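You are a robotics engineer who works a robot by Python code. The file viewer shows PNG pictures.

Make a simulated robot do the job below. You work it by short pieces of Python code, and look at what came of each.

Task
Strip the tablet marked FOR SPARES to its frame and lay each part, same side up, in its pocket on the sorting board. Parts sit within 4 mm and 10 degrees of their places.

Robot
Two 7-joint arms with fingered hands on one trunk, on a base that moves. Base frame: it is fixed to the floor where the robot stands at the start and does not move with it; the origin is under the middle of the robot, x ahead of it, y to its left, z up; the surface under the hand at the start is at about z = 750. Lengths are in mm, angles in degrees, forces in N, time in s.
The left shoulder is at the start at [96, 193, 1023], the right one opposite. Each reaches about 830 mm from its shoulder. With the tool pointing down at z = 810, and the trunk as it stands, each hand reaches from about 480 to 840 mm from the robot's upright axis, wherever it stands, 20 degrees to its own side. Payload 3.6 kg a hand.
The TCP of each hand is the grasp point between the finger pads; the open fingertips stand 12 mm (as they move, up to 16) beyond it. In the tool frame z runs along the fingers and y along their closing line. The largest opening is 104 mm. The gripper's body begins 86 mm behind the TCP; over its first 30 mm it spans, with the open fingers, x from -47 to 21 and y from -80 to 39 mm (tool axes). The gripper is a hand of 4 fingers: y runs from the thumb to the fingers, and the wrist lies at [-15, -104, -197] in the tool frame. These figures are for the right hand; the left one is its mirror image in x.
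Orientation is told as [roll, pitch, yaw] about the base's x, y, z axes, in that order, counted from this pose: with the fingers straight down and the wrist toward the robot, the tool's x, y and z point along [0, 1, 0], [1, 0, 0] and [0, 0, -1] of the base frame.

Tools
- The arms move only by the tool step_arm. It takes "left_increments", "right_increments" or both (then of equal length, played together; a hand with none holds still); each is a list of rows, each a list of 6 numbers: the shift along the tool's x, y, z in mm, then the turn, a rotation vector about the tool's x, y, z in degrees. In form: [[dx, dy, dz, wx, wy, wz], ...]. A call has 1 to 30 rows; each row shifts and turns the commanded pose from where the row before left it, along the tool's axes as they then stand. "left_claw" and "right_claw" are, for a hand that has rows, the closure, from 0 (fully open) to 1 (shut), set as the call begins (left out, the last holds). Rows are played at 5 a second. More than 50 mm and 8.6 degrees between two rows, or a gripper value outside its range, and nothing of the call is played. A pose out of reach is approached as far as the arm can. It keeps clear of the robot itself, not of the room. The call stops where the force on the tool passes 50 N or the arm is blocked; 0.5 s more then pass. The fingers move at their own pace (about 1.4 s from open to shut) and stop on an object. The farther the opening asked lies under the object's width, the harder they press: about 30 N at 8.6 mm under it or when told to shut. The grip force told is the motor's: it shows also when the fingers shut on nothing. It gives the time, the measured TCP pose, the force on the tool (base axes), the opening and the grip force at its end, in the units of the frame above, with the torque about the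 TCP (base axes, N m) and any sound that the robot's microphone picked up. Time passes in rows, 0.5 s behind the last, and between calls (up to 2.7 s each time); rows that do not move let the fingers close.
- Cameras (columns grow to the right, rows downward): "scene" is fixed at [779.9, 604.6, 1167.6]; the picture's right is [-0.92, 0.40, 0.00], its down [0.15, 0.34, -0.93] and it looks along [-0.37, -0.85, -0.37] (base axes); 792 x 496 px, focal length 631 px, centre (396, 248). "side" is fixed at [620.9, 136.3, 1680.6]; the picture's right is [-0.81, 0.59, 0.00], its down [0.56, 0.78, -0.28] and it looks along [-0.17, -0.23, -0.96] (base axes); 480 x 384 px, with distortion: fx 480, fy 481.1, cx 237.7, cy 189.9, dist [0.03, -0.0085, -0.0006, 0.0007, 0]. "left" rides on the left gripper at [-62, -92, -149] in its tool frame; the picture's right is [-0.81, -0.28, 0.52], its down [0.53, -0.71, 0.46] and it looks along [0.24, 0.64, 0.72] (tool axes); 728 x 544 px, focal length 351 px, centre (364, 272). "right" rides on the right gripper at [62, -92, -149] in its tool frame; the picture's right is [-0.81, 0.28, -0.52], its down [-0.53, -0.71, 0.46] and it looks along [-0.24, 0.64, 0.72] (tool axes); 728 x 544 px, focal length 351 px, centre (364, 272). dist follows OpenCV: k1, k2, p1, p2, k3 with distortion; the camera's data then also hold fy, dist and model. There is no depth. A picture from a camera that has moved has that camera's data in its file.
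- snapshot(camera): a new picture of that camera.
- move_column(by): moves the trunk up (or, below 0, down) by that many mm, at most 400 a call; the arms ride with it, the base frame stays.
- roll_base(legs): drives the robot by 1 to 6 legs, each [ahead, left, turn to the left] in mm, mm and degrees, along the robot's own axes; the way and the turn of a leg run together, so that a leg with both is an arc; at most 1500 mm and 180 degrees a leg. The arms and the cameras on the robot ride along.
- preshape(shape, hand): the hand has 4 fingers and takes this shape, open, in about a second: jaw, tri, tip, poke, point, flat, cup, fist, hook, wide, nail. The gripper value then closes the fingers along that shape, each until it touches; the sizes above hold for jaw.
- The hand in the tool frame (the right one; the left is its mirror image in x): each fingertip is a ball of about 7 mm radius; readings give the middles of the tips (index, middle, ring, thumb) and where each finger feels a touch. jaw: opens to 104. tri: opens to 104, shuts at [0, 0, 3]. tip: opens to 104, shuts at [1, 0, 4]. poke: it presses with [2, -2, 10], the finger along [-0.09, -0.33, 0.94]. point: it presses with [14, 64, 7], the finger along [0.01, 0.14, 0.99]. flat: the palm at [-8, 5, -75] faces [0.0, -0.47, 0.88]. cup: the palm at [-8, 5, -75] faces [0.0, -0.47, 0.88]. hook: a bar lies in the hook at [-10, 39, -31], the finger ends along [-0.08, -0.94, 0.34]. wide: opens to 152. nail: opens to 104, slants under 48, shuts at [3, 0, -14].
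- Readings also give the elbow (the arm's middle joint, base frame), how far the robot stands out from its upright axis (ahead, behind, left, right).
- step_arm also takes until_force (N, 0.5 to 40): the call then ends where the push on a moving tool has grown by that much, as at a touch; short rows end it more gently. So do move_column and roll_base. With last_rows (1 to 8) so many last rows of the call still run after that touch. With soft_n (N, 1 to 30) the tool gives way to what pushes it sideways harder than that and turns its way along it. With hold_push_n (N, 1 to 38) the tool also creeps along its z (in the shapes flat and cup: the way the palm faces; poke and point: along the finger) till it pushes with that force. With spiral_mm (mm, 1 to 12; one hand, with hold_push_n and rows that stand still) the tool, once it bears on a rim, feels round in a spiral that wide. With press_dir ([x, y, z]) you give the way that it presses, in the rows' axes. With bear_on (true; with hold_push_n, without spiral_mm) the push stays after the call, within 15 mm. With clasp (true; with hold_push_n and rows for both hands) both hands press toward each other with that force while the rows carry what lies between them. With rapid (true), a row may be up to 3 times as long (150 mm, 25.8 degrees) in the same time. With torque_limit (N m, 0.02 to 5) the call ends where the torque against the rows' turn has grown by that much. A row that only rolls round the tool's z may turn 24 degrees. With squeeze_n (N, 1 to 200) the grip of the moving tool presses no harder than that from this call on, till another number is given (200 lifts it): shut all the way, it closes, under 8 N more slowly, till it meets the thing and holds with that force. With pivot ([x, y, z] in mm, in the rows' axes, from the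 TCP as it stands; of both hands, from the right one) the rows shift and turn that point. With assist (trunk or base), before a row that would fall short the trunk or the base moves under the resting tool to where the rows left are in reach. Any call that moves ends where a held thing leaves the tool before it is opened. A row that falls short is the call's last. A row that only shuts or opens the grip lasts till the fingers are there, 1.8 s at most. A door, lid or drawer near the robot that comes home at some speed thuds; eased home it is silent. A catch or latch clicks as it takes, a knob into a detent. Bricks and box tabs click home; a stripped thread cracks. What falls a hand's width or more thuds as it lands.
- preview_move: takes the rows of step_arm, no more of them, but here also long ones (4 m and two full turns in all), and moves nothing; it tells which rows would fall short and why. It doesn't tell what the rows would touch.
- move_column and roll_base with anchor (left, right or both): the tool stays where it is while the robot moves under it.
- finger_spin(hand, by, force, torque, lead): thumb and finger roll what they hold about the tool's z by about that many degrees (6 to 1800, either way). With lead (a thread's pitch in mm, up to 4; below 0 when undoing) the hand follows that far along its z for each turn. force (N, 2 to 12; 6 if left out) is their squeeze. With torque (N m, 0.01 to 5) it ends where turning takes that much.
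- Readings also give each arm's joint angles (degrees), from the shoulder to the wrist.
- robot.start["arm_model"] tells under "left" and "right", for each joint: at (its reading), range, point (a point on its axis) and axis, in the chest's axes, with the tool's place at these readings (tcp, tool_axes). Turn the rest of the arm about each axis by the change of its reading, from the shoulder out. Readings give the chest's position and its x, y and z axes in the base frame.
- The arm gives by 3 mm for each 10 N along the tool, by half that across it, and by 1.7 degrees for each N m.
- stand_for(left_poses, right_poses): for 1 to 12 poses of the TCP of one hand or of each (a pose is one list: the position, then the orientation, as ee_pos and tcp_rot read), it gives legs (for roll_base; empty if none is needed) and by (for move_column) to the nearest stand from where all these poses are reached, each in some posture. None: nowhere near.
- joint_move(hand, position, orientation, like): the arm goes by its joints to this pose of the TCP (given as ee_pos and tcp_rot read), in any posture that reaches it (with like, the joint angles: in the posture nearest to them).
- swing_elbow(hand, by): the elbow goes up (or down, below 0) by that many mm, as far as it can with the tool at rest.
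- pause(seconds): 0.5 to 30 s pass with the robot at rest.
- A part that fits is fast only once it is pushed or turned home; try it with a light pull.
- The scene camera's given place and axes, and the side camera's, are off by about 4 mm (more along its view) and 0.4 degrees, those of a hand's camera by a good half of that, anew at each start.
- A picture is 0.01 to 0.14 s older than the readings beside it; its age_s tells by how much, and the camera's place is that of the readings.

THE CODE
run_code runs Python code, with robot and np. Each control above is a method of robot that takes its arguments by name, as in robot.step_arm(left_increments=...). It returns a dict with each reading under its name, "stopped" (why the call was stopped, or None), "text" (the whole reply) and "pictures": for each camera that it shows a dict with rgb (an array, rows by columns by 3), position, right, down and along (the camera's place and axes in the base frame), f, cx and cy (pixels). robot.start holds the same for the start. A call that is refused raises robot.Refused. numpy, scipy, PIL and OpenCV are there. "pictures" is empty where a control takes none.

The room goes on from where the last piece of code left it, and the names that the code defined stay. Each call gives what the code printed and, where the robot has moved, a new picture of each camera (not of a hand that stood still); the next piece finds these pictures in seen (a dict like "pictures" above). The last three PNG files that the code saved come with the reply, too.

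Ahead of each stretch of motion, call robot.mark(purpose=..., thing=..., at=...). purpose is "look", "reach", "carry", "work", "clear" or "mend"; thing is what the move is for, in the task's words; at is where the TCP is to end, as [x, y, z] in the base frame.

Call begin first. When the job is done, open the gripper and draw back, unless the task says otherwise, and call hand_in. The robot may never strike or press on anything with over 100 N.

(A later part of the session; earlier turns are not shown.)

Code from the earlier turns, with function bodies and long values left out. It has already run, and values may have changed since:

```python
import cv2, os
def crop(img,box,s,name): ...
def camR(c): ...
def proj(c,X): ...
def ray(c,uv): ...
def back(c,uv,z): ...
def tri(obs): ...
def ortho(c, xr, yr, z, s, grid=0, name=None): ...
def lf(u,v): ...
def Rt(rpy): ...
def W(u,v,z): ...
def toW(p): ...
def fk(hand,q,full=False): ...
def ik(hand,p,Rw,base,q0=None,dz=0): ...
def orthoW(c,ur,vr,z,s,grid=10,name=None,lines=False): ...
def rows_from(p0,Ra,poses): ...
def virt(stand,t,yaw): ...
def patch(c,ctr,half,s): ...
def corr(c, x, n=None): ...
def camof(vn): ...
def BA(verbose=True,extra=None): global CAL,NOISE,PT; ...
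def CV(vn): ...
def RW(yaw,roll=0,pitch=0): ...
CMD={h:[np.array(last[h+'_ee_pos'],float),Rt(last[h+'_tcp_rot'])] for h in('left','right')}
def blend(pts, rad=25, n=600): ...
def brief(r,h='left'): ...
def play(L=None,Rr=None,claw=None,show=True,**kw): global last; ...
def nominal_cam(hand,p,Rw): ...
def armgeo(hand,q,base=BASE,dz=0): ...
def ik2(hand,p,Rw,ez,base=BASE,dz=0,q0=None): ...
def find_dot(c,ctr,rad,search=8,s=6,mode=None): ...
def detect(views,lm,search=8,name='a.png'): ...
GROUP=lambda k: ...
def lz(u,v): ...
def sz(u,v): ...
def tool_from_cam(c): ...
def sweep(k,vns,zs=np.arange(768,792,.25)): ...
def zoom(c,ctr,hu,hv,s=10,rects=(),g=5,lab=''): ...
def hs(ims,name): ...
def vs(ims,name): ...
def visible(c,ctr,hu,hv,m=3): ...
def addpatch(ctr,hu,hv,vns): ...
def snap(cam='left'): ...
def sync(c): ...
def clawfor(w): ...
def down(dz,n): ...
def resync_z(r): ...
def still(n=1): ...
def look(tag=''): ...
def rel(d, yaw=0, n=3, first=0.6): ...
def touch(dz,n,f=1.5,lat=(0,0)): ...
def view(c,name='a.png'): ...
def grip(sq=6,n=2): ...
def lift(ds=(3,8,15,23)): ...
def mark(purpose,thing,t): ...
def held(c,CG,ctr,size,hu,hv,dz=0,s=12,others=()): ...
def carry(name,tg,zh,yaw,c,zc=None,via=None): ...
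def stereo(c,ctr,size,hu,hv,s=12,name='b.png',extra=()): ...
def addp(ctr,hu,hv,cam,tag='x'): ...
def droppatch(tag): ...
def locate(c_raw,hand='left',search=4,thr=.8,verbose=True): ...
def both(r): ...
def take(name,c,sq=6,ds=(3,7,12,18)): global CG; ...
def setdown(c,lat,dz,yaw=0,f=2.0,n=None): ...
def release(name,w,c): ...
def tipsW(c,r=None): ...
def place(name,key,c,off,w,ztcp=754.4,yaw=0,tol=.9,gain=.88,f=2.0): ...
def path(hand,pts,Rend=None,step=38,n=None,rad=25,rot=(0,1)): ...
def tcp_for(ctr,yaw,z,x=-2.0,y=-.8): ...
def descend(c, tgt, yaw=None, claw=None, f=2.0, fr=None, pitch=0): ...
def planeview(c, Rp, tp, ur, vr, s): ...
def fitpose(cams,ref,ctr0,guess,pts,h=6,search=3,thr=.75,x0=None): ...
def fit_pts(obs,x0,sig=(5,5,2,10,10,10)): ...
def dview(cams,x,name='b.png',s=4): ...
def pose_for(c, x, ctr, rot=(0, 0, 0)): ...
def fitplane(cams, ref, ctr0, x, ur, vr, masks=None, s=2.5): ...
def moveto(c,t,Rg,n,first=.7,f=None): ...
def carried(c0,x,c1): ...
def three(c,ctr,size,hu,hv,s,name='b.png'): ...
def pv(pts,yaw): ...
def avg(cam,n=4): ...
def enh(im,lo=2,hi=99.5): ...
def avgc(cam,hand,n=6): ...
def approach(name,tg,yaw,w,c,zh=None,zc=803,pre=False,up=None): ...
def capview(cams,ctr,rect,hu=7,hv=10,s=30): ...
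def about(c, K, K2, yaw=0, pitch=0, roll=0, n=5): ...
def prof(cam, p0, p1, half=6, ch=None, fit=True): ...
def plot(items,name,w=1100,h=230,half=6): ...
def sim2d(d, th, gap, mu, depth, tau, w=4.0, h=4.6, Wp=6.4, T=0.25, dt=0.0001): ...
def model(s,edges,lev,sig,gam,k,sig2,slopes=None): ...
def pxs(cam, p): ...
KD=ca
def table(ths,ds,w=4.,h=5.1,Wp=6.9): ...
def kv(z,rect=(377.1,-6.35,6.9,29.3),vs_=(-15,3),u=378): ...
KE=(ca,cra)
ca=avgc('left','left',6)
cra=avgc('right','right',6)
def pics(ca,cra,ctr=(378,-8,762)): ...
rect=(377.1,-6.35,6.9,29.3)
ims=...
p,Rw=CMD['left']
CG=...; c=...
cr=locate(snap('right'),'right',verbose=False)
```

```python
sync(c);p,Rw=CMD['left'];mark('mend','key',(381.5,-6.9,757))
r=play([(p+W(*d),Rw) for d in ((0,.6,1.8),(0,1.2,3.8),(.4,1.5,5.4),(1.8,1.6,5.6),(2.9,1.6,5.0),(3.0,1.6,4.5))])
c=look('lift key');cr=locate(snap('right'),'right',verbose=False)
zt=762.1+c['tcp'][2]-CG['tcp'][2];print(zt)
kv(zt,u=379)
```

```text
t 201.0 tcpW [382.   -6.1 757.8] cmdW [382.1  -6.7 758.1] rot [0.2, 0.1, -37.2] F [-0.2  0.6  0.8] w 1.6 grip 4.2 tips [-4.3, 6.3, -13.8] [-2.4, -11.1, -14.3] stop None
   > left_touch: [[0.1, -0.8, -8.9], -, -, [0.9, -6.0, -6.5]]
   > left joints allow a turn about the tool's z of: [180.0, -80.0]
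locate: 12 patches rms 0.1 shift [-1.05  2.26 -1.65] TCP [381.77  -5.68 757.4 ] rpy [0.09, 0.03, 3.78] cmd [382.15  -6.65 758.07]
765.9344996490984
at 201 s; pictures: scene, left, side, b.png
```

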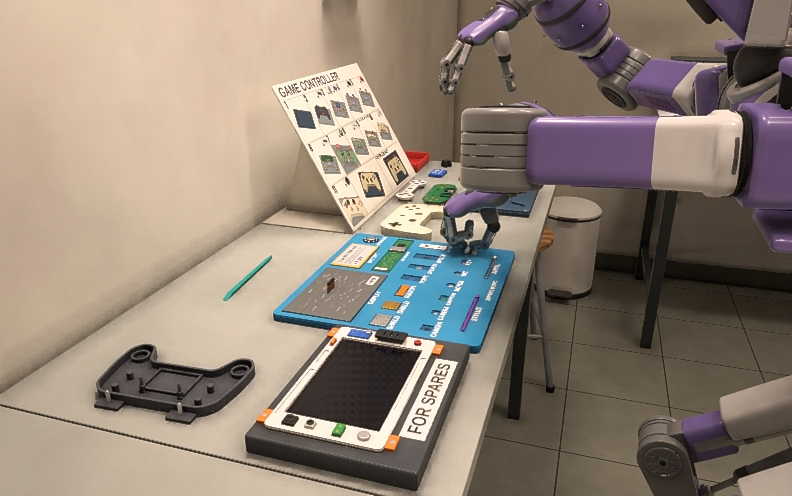

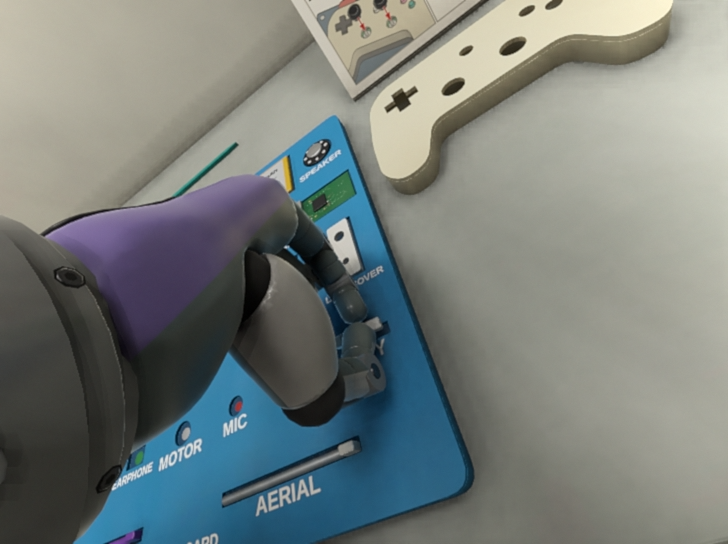

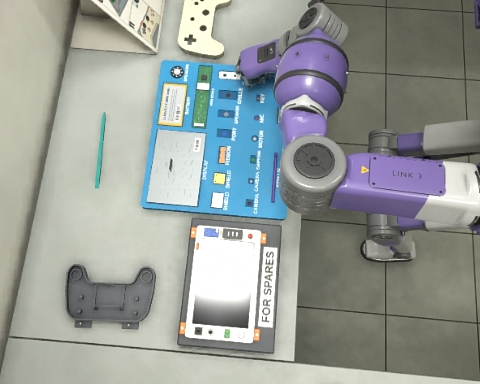

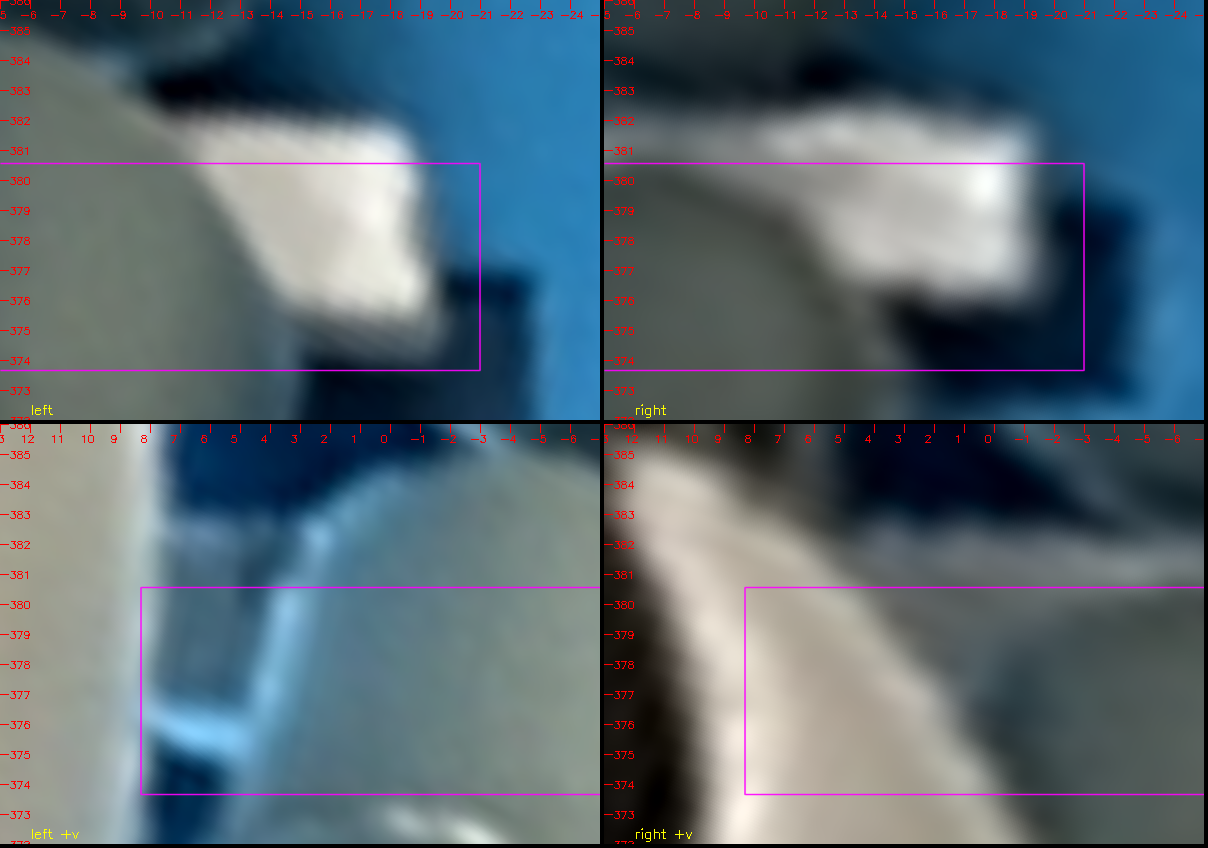

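```python
p,Rw=CMD['left']
r=play([(p+W(.35,-.5,0),Rw),(p+W(.6,-.9,0),Rw)]);c=look('edge key');cr=locate(snap('right'),'right',verbose=False)
zt=762.1+c['tcp'][2]-CG['tcp'][2];print(zt)
kv(zt,u=379)
```

```text
t 201.5 tcpW [382.1  -6.4 756.9] cmdW [382.7  -7.6 758.1] rot [0.2, 0.1, -37.1] F [ 0.3 -0.1  0. ] w 1.6 grip 4.7 tips [-4.3, 6.3, -13.8] [-2.4, -11.1, -14.3] stop None
   > left_touch: [[0.4, -0.1, -9.0], -, -, [1.2, -6.1, -6.1]]
   > left joints allow a turn about the tool's z of: [180.0, -80.0]
locate: 11 patches rms 0.12 shift [-0.59  2.22 -1.2 ] TCP [382.2   -6.5  757.43] rpy [0.1, 0.05, 3.83] cmd [382.75  -7.55 758.07]
765.9557204510429
at 202 s; pictures: scene, side, b.png
```

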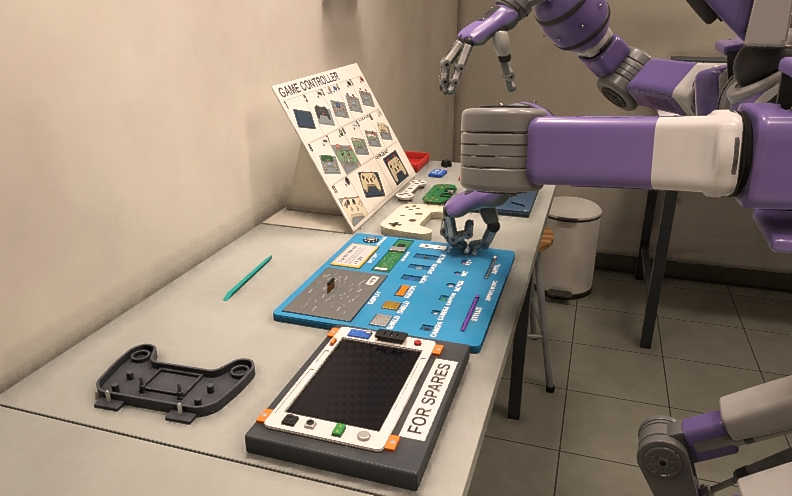

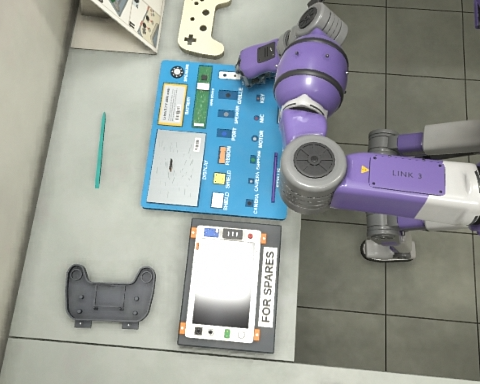

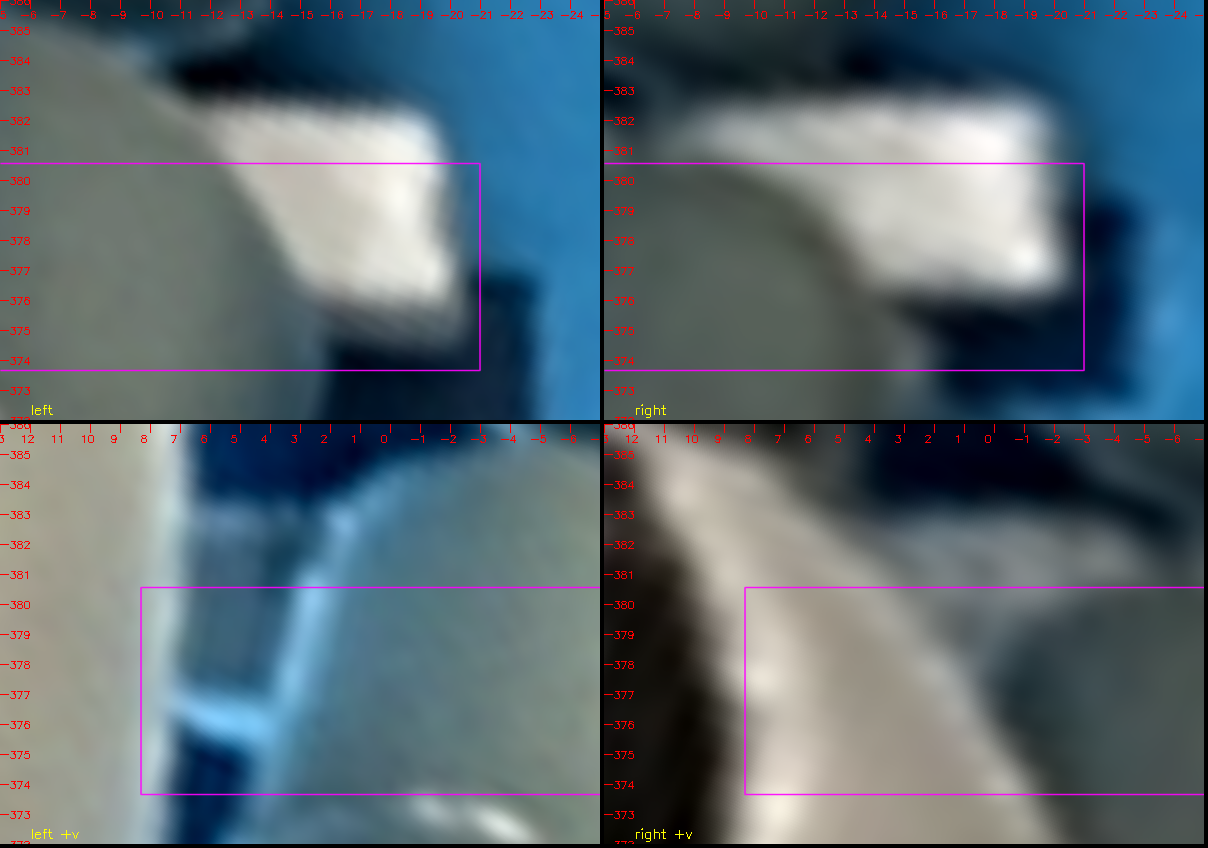

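```python
c=release('key',13,c);c=look('open2');cr=locate(snap('right'),'right',verbose=False)
kv(763.4,u=377);pics(c,cr)
```

```text
t 202.8 tcpW [381.9  -6.6 756.9] cmdW [382.7  -7.6 758.1] rot [0.2, 0.1, -37.2] F [-0.5  0.5  0.5] w 13.8 grip 0.1 tips [-3.1, 14.5, -14.5] [-2.1, -14.6, -15.0] stop None
   > left_mean force: [0.08, 0.04, -0.13]
   > left joints allow a turn about the tool's z of: [180.0, -80.0]
locate: 11 patches rms 0.11 shift [-0.6   2.18 -1.21] TCP [382.05  -6.7  757.41] rpy [0.09, 0.05, 3.82] cmd [382.75  -7.55 758.07]
locate: 11 patches rms 0.11 shift [-0.6   2.18 -1.21] TCP [382.05  -6.7  757.41] rpy [0.09, 0.05, 3.82] cmd [382.75  -7.55 758.07]
at 203 s; pictures: scene, left, side, b.png, a.png
```

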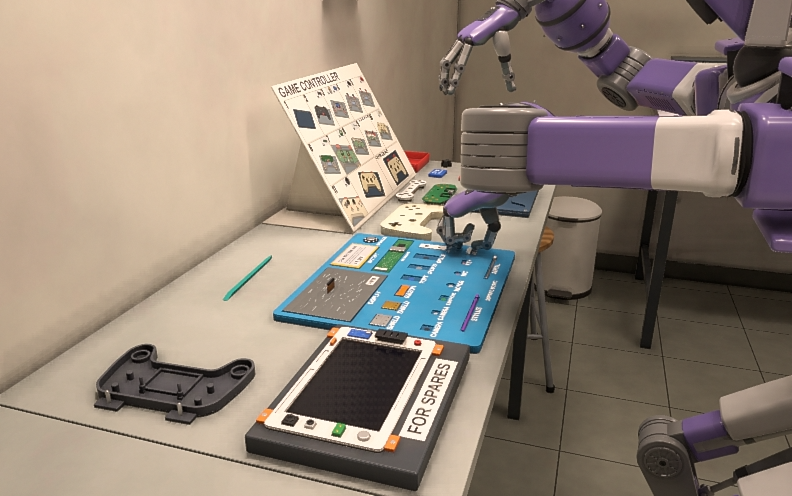

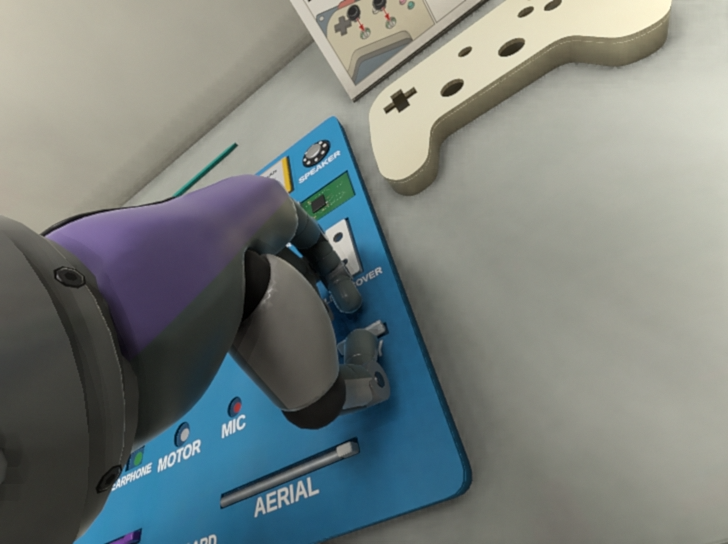

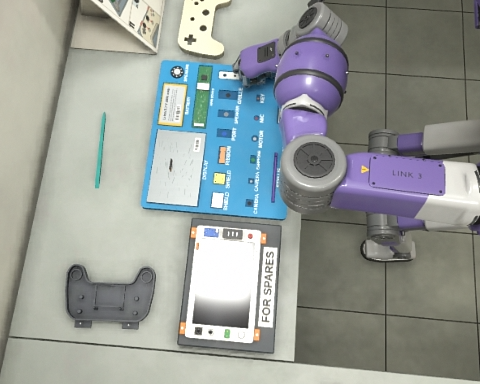

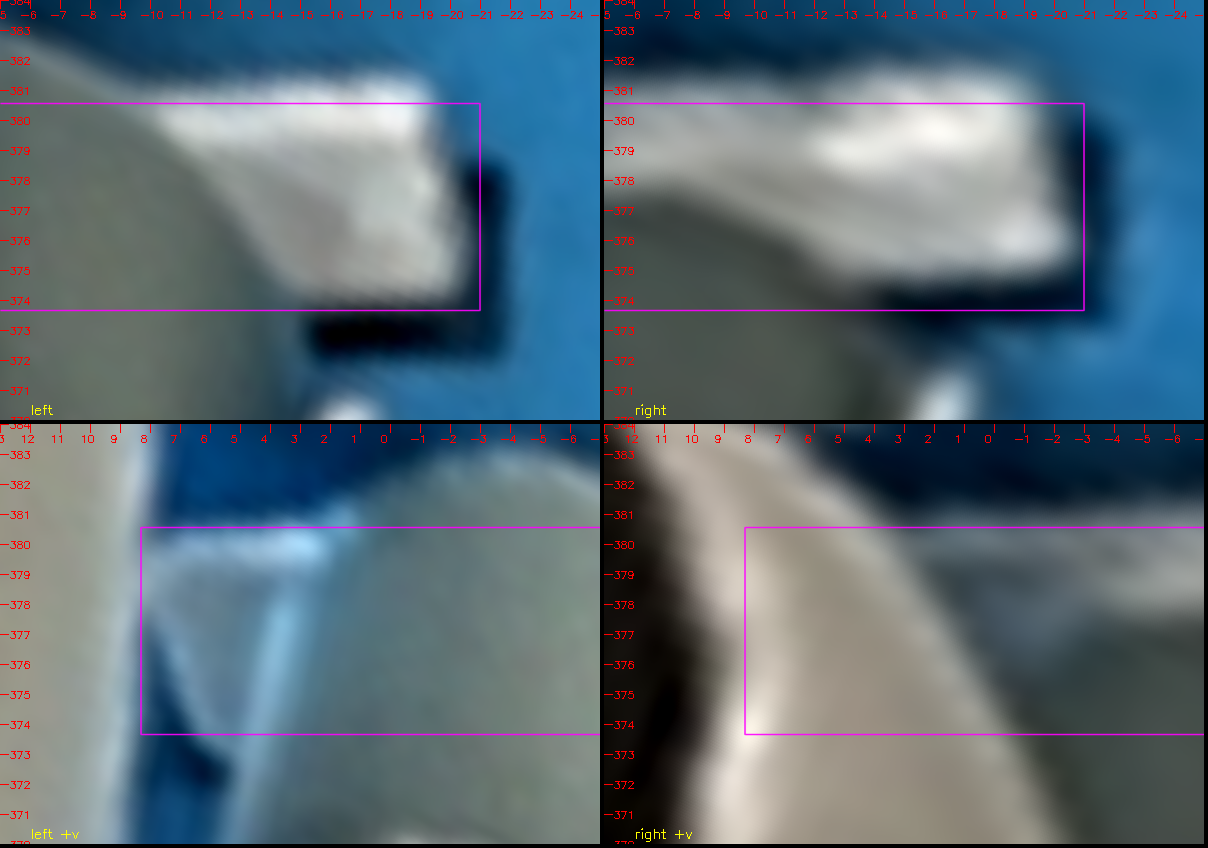

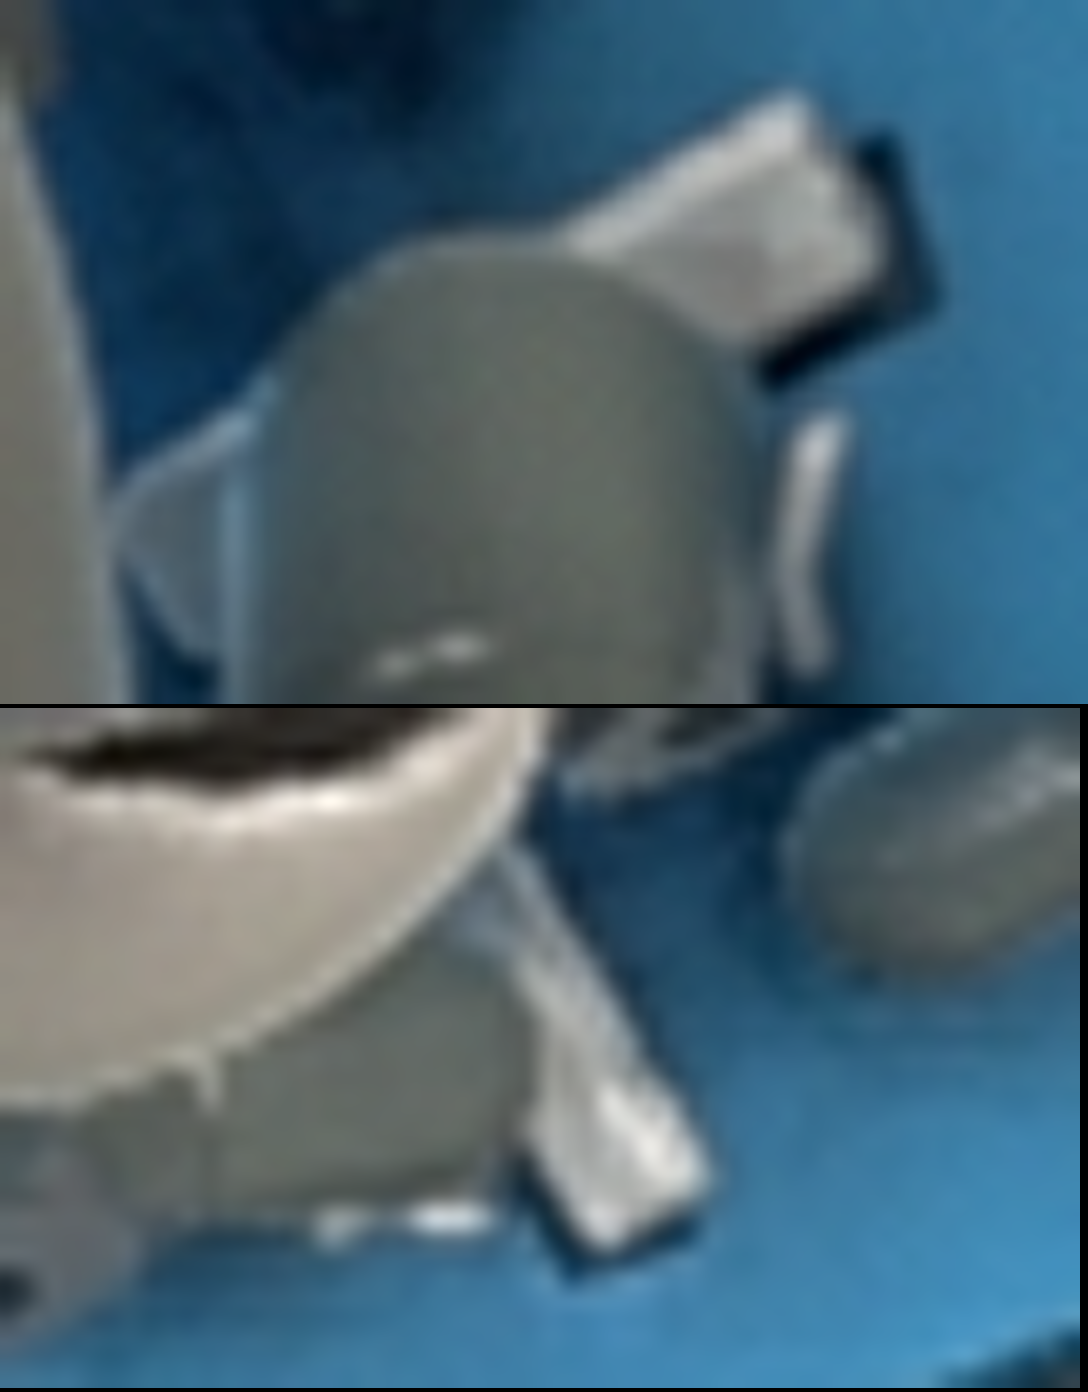

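```python
p,Rw=CMD['left'];mark('mend','key',(377.7,-7,753.8))
r=play([(p+W(*d),Rw) for d in ((-1.8,0,-.6),(-4,0,-1.7),(-5,0,-2.8),(-5.1,0,-3.6))],until_force=3.5)
c=look('over key')
if abs(c['tcp'][0]-377.7)<1.1 and c['tcp'][2]<755.5:
    r=play(still(3),hold_push_n=3)
    r=play(still(2),claw=1.0,squeeze_n=3,hold_push_n=2.5)
    c=look('grip key');c=look('grip key')
cr=locate(snap('right'),'right',verbose=False)
kv(763.4,u=377);pics(c,cr)
```

```text
t 204.1 tcpW [376.8  -6.2 754.7] cmdW [377.6  -7.6 754.5] rot [0.2, 0.0, -37.2] F [-0.6 -1.3  0.1] w 13.5 grip 0.1 tips [-3.1, 14.5, -14.5] [-2.1, -14.6, -15.0] stop None
   > left joints allow a turn about the tool's z of: [180.0, -80.0]
locate: 11 patches rms 0.11 shift [-1.03  0.96 -0.81] TCP [377.31  -7.25 753.51] rpy [0.13, -0.11, 3.77] cmd [377.65  -7.55 754.47]
t 204.9 tcpW [377.2  -6.  754.8] cmdW [377.6  -7.6 754.5] rot [0.1, 0.0, -37.1] F [0.2 1.  4.2] w 12.9 grip 0.0 tips [-3.2, 13.4, -13.7] [-2.1, -14.6, -15.0] stop None
   > left_mean force: [0.04, -0.02, 2.18]
   > left_touch: [[-6.5, 15.4, -6.2], -, -, -]
   > left joints allow a turn about the tool's z of: [180.0, -80.0]
t 205.8 tcpW [377.3  -6.7 756.4] cmdW [377.6  -7.6 754.5] rot [0.1, 0.0, -37.1] F [0.2 0.3 4.2] w 0.0 grip 2.6 tips [-4.2, 5.5, -13.0] [-2.7, -9.2, -14.1] stop None
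   > left_mean force: [1.02, -0.59, 3.66]
   > left_touch: [[-3.8, 4.3, -8.5], -, -, [-0.5, -4.7, -7.7]]
   > left joints allow a turn about the tool's z of: [180.0, -80.0]
locate: 11 patches rms 0.11 shift [-0.3   1.91 -1.4 ] TCP [378.19  -7.12 754.36] rpy [0.01, -0.09, 3.87] cmd [377.65  -7.55 754.47]
locate: 11 patches rms 0.11 shift [-0.3   1.9  -1.39] TCP [378.19  -7.12 754.36] rpy [0.01, -0.09, 3.87] cmd [377.65  -7.55 754.47]
at 206 s; pictures: scene, left, side, b.png, a.png
```

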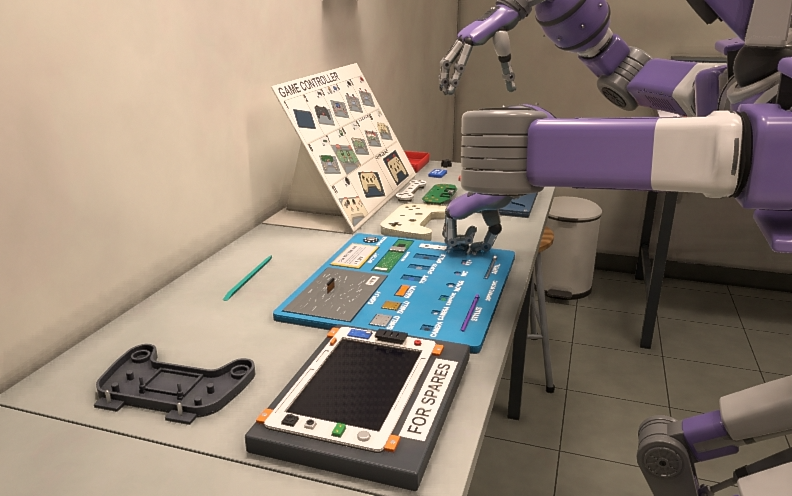

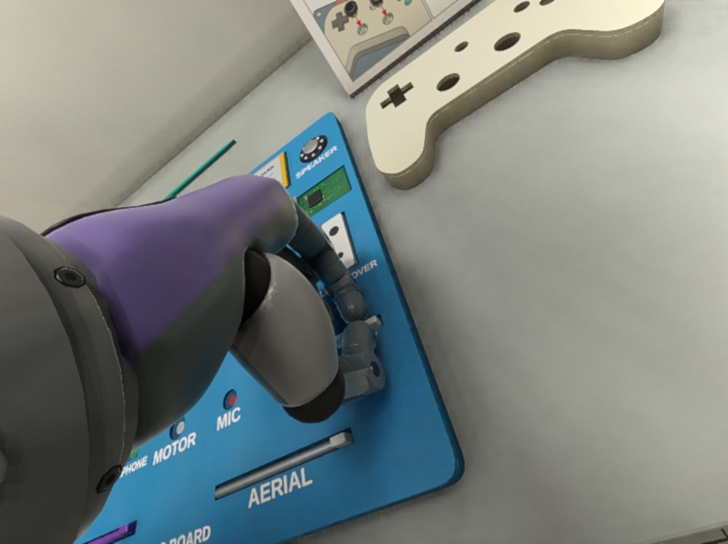

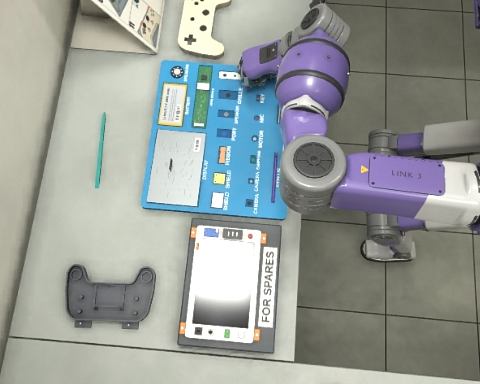

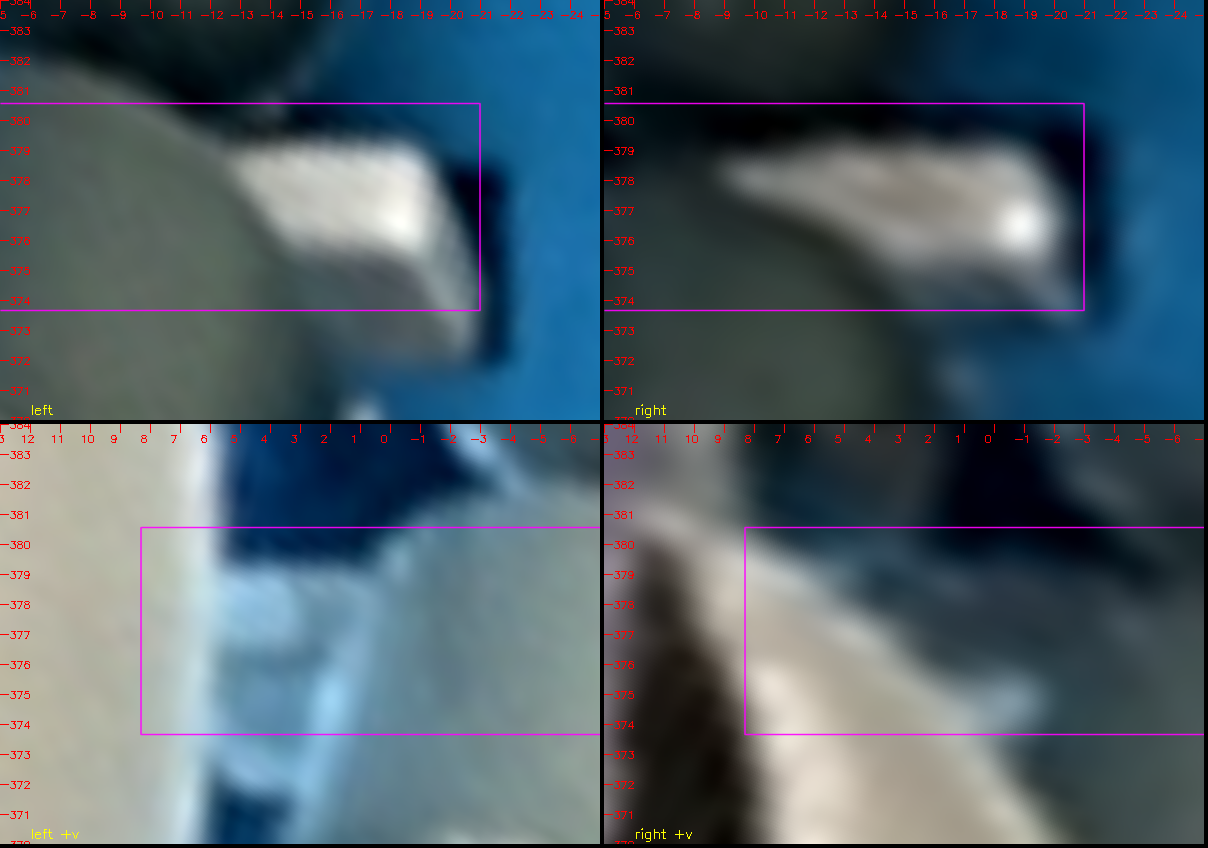

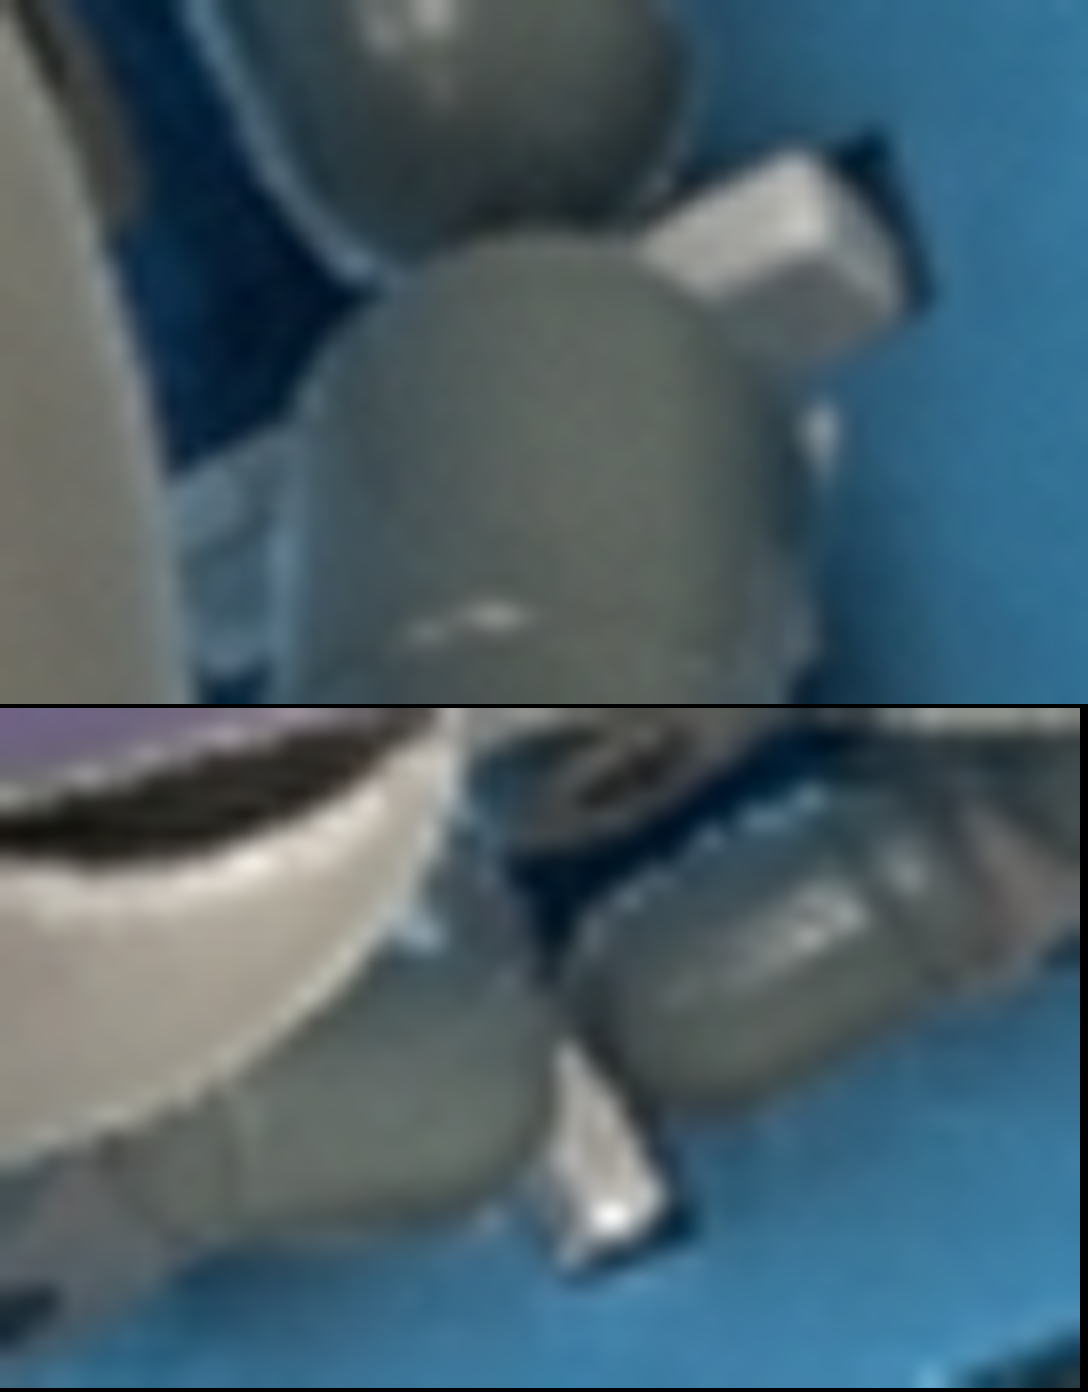

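```python
sync(c);p,Rw=CMD['left'];mark('clear','key',c['tcp']+[0,0,1])
r=play([(p+W(0,0,.6),Rw),(p+W(0,0,1.5),Rw)],claw=clawfor(7.5))
c=look('open');c=look('open');cr=locate(snap('right'),'right',verbose=False)
kv(763.6,u=377);pics(c,cr)
```

```text
t 207.3 tcpW [375.7  -7.3 756.2] cmdW [378.2  -7.1 755.9] rot [0.2, 0.1, -37.1] F [-0.  -0.3  2. ] w 7.3 grip 0.0 tips [-4.2, 9.7, -13.3] [-1.3, -13.5, -13.9] stop None
   > left_touch: [[-7.5, 13.6, -5.9], -, -, [2.2, -7.8, -5.6]]
   > left joints allow a turn about the tool's z of: [180.0, -80.0]
locate: 11 patches rms 0.14 shift [ 0.08  0.42 -1.65] TCP [376.91  -7.23 754.43] rpy [0.14, -0.01, 3.85] cmd [378.19  -7.12 755.86]
locate: 11 patches rms 0.14 shift [ 0.08  0.42 -1.65] TCP [376.91  -7.23 754.43] rpy [0.14, -0.01, 3.85] cmd [378.19  -7.12 755.86]
at 207 s; pictures: scene, left, side, b.png, a.png
```

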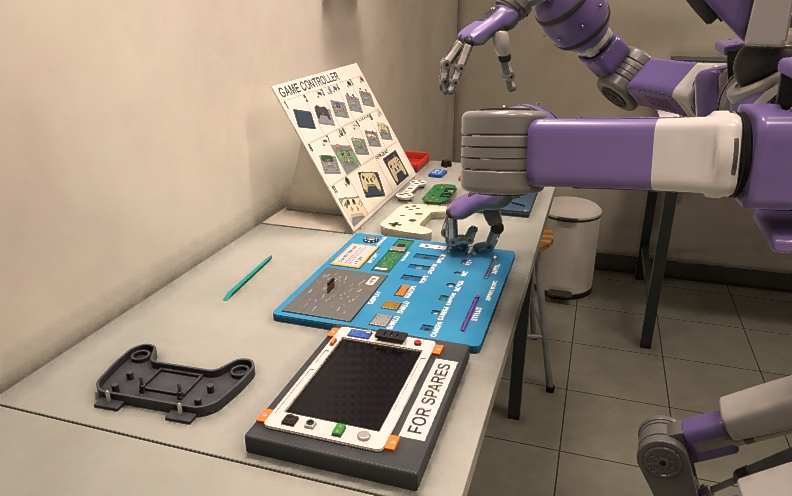

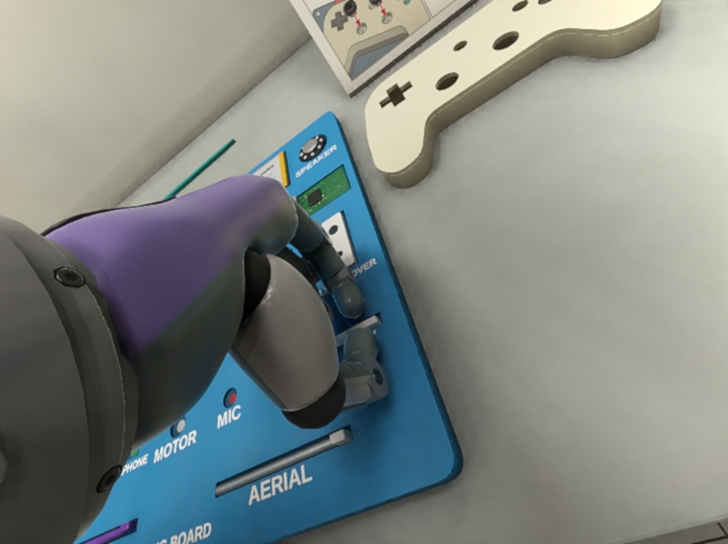

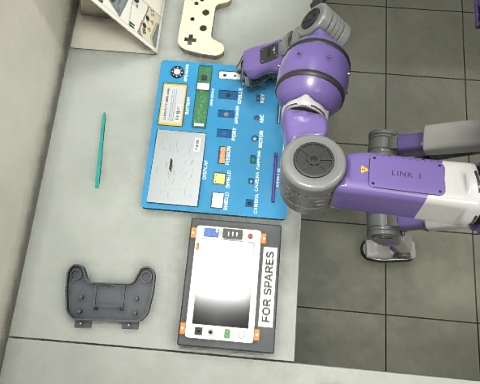

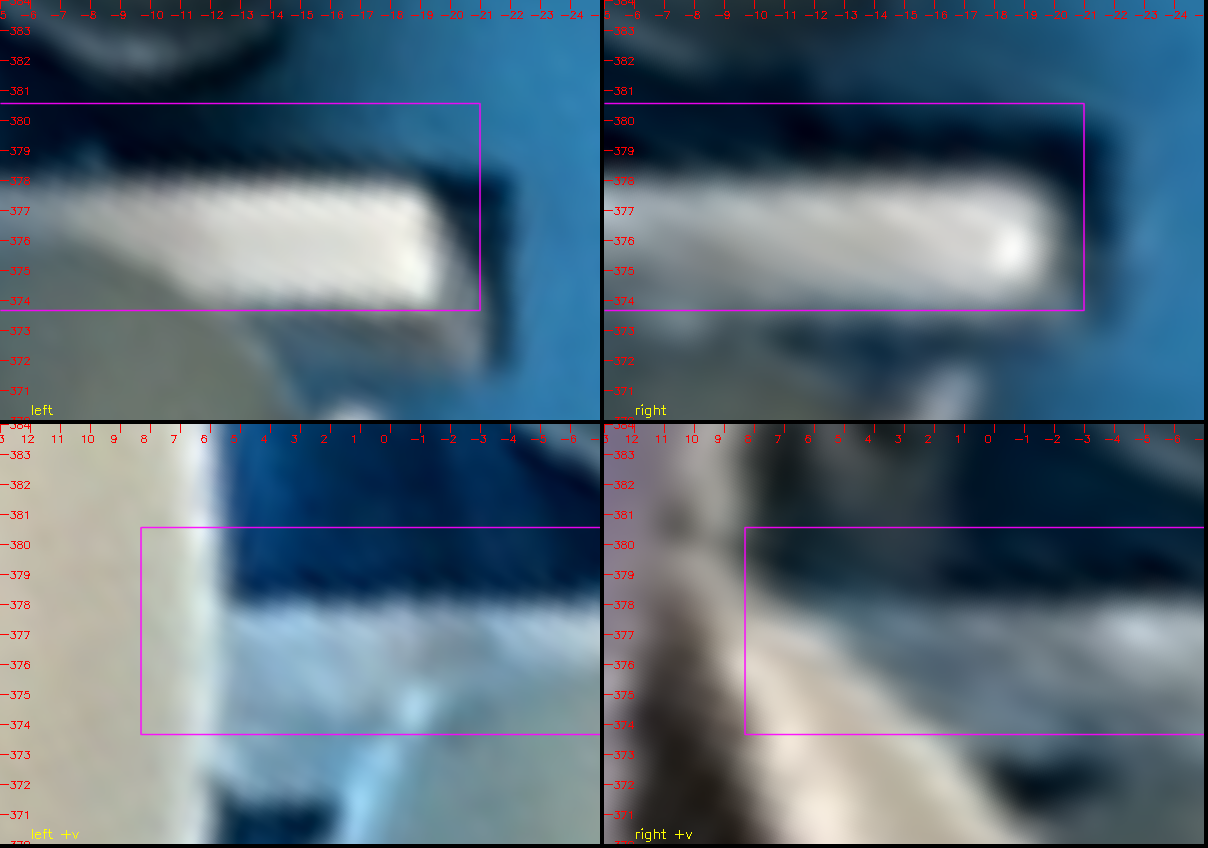

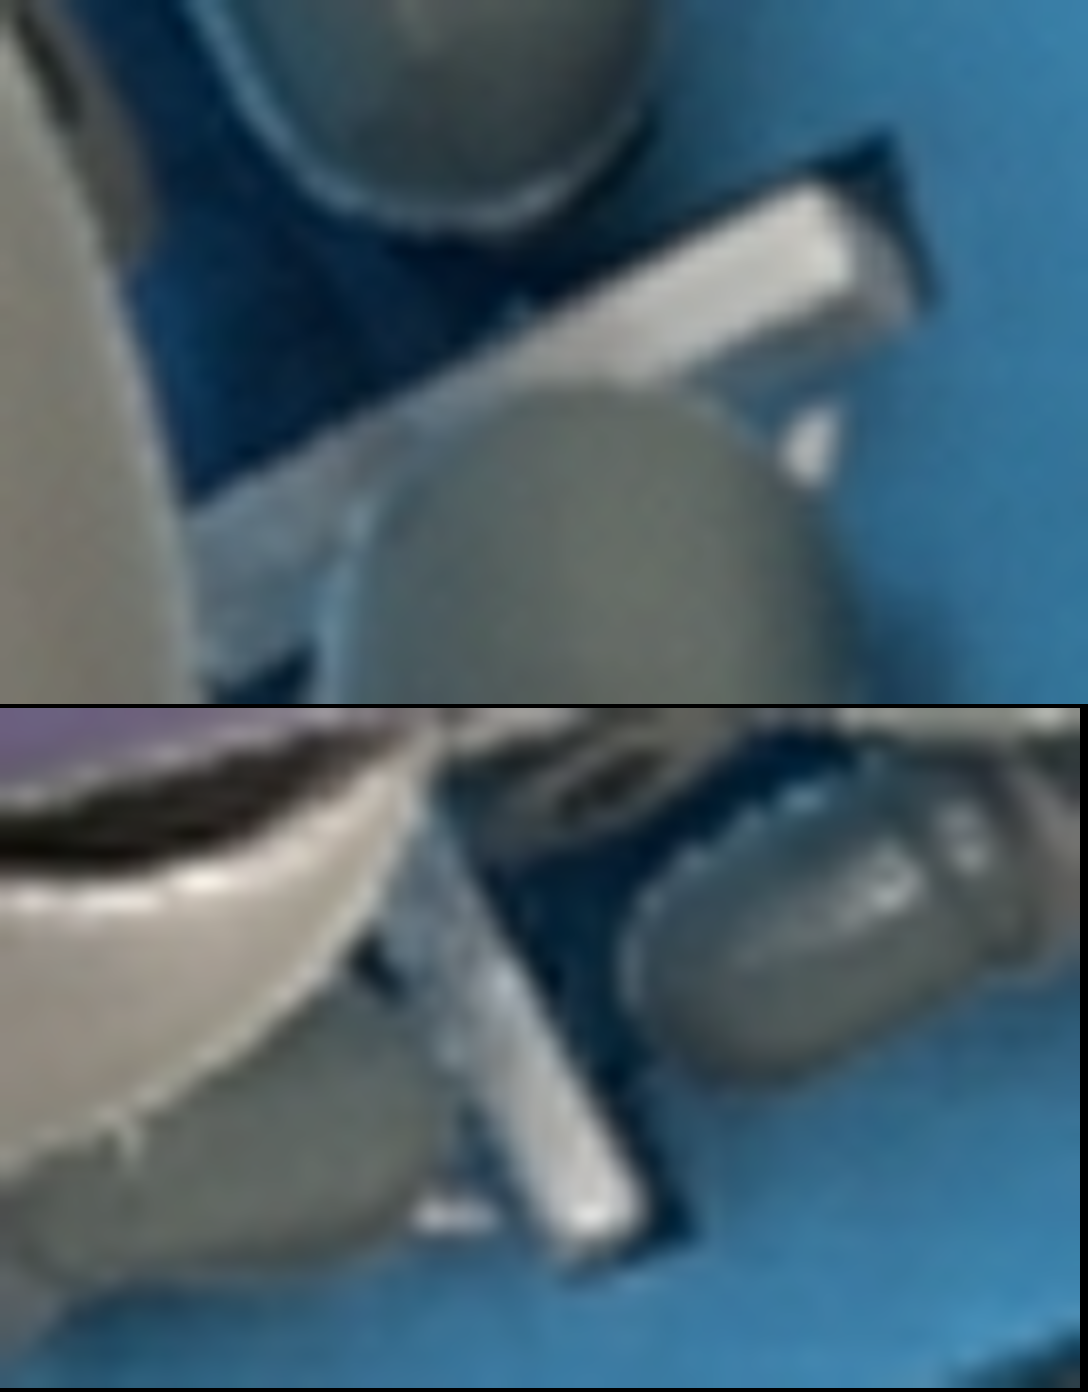

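```python
tg=tcp_for((468.3,366.1),-86,769.7,x=-2.3,y=-.6);print(tg)
sync(c)
print(pv([W(377,-7,790),W(470,360,803),W(tg[0],tg[1],770)],-86))
c=approach('key',tg,-86,16,c,zh=780)
print(tipsW(c))
cr=three(c,(468.3,366.1,779.5),(4,13),14,24,12);view(c)
```

```text
(np.float64(470.6362511998441), np.float64(365.66190145945563), 769.7)
every row is in reach
t 210.9 tcpW [470.4 364.6 780.3] cmdW [470.6 365.7 780. ] rot [-0.3, 0.0, -126.9] F [ 0.1 -0.3  0.1] w 18.8 grip 0.0 tips [-3.5, 16.1, -14.0] [-3.3, -17.7, -15.3] stop None
   > left joints allow a turn about the tool's z of: [60.0, -240.0]
[120.4, 51.4, -89.4, 66.5, 124.2, -74.4, -77.1] [ 195.  520. 1005.]
locate: 27 patches rms 0.06 shift [ 1.81  0.32 -1.12] TCP [470.45 364.48 780.52] rpy [-0.45, 0.05, -86.04] cmd [470.64 365.66 780.  ]
[array([468.2, 348.2, 794.5]), array([466.1, 381.9, 795.9])]
slopes [[0.43, -0.59], [0.46, 1.37], [0.71, -1.57], [0.1, -0.16]] [468.3 366.1 779.5]
at 211 s; pictures: scene, left, side, b.png, a.png
```

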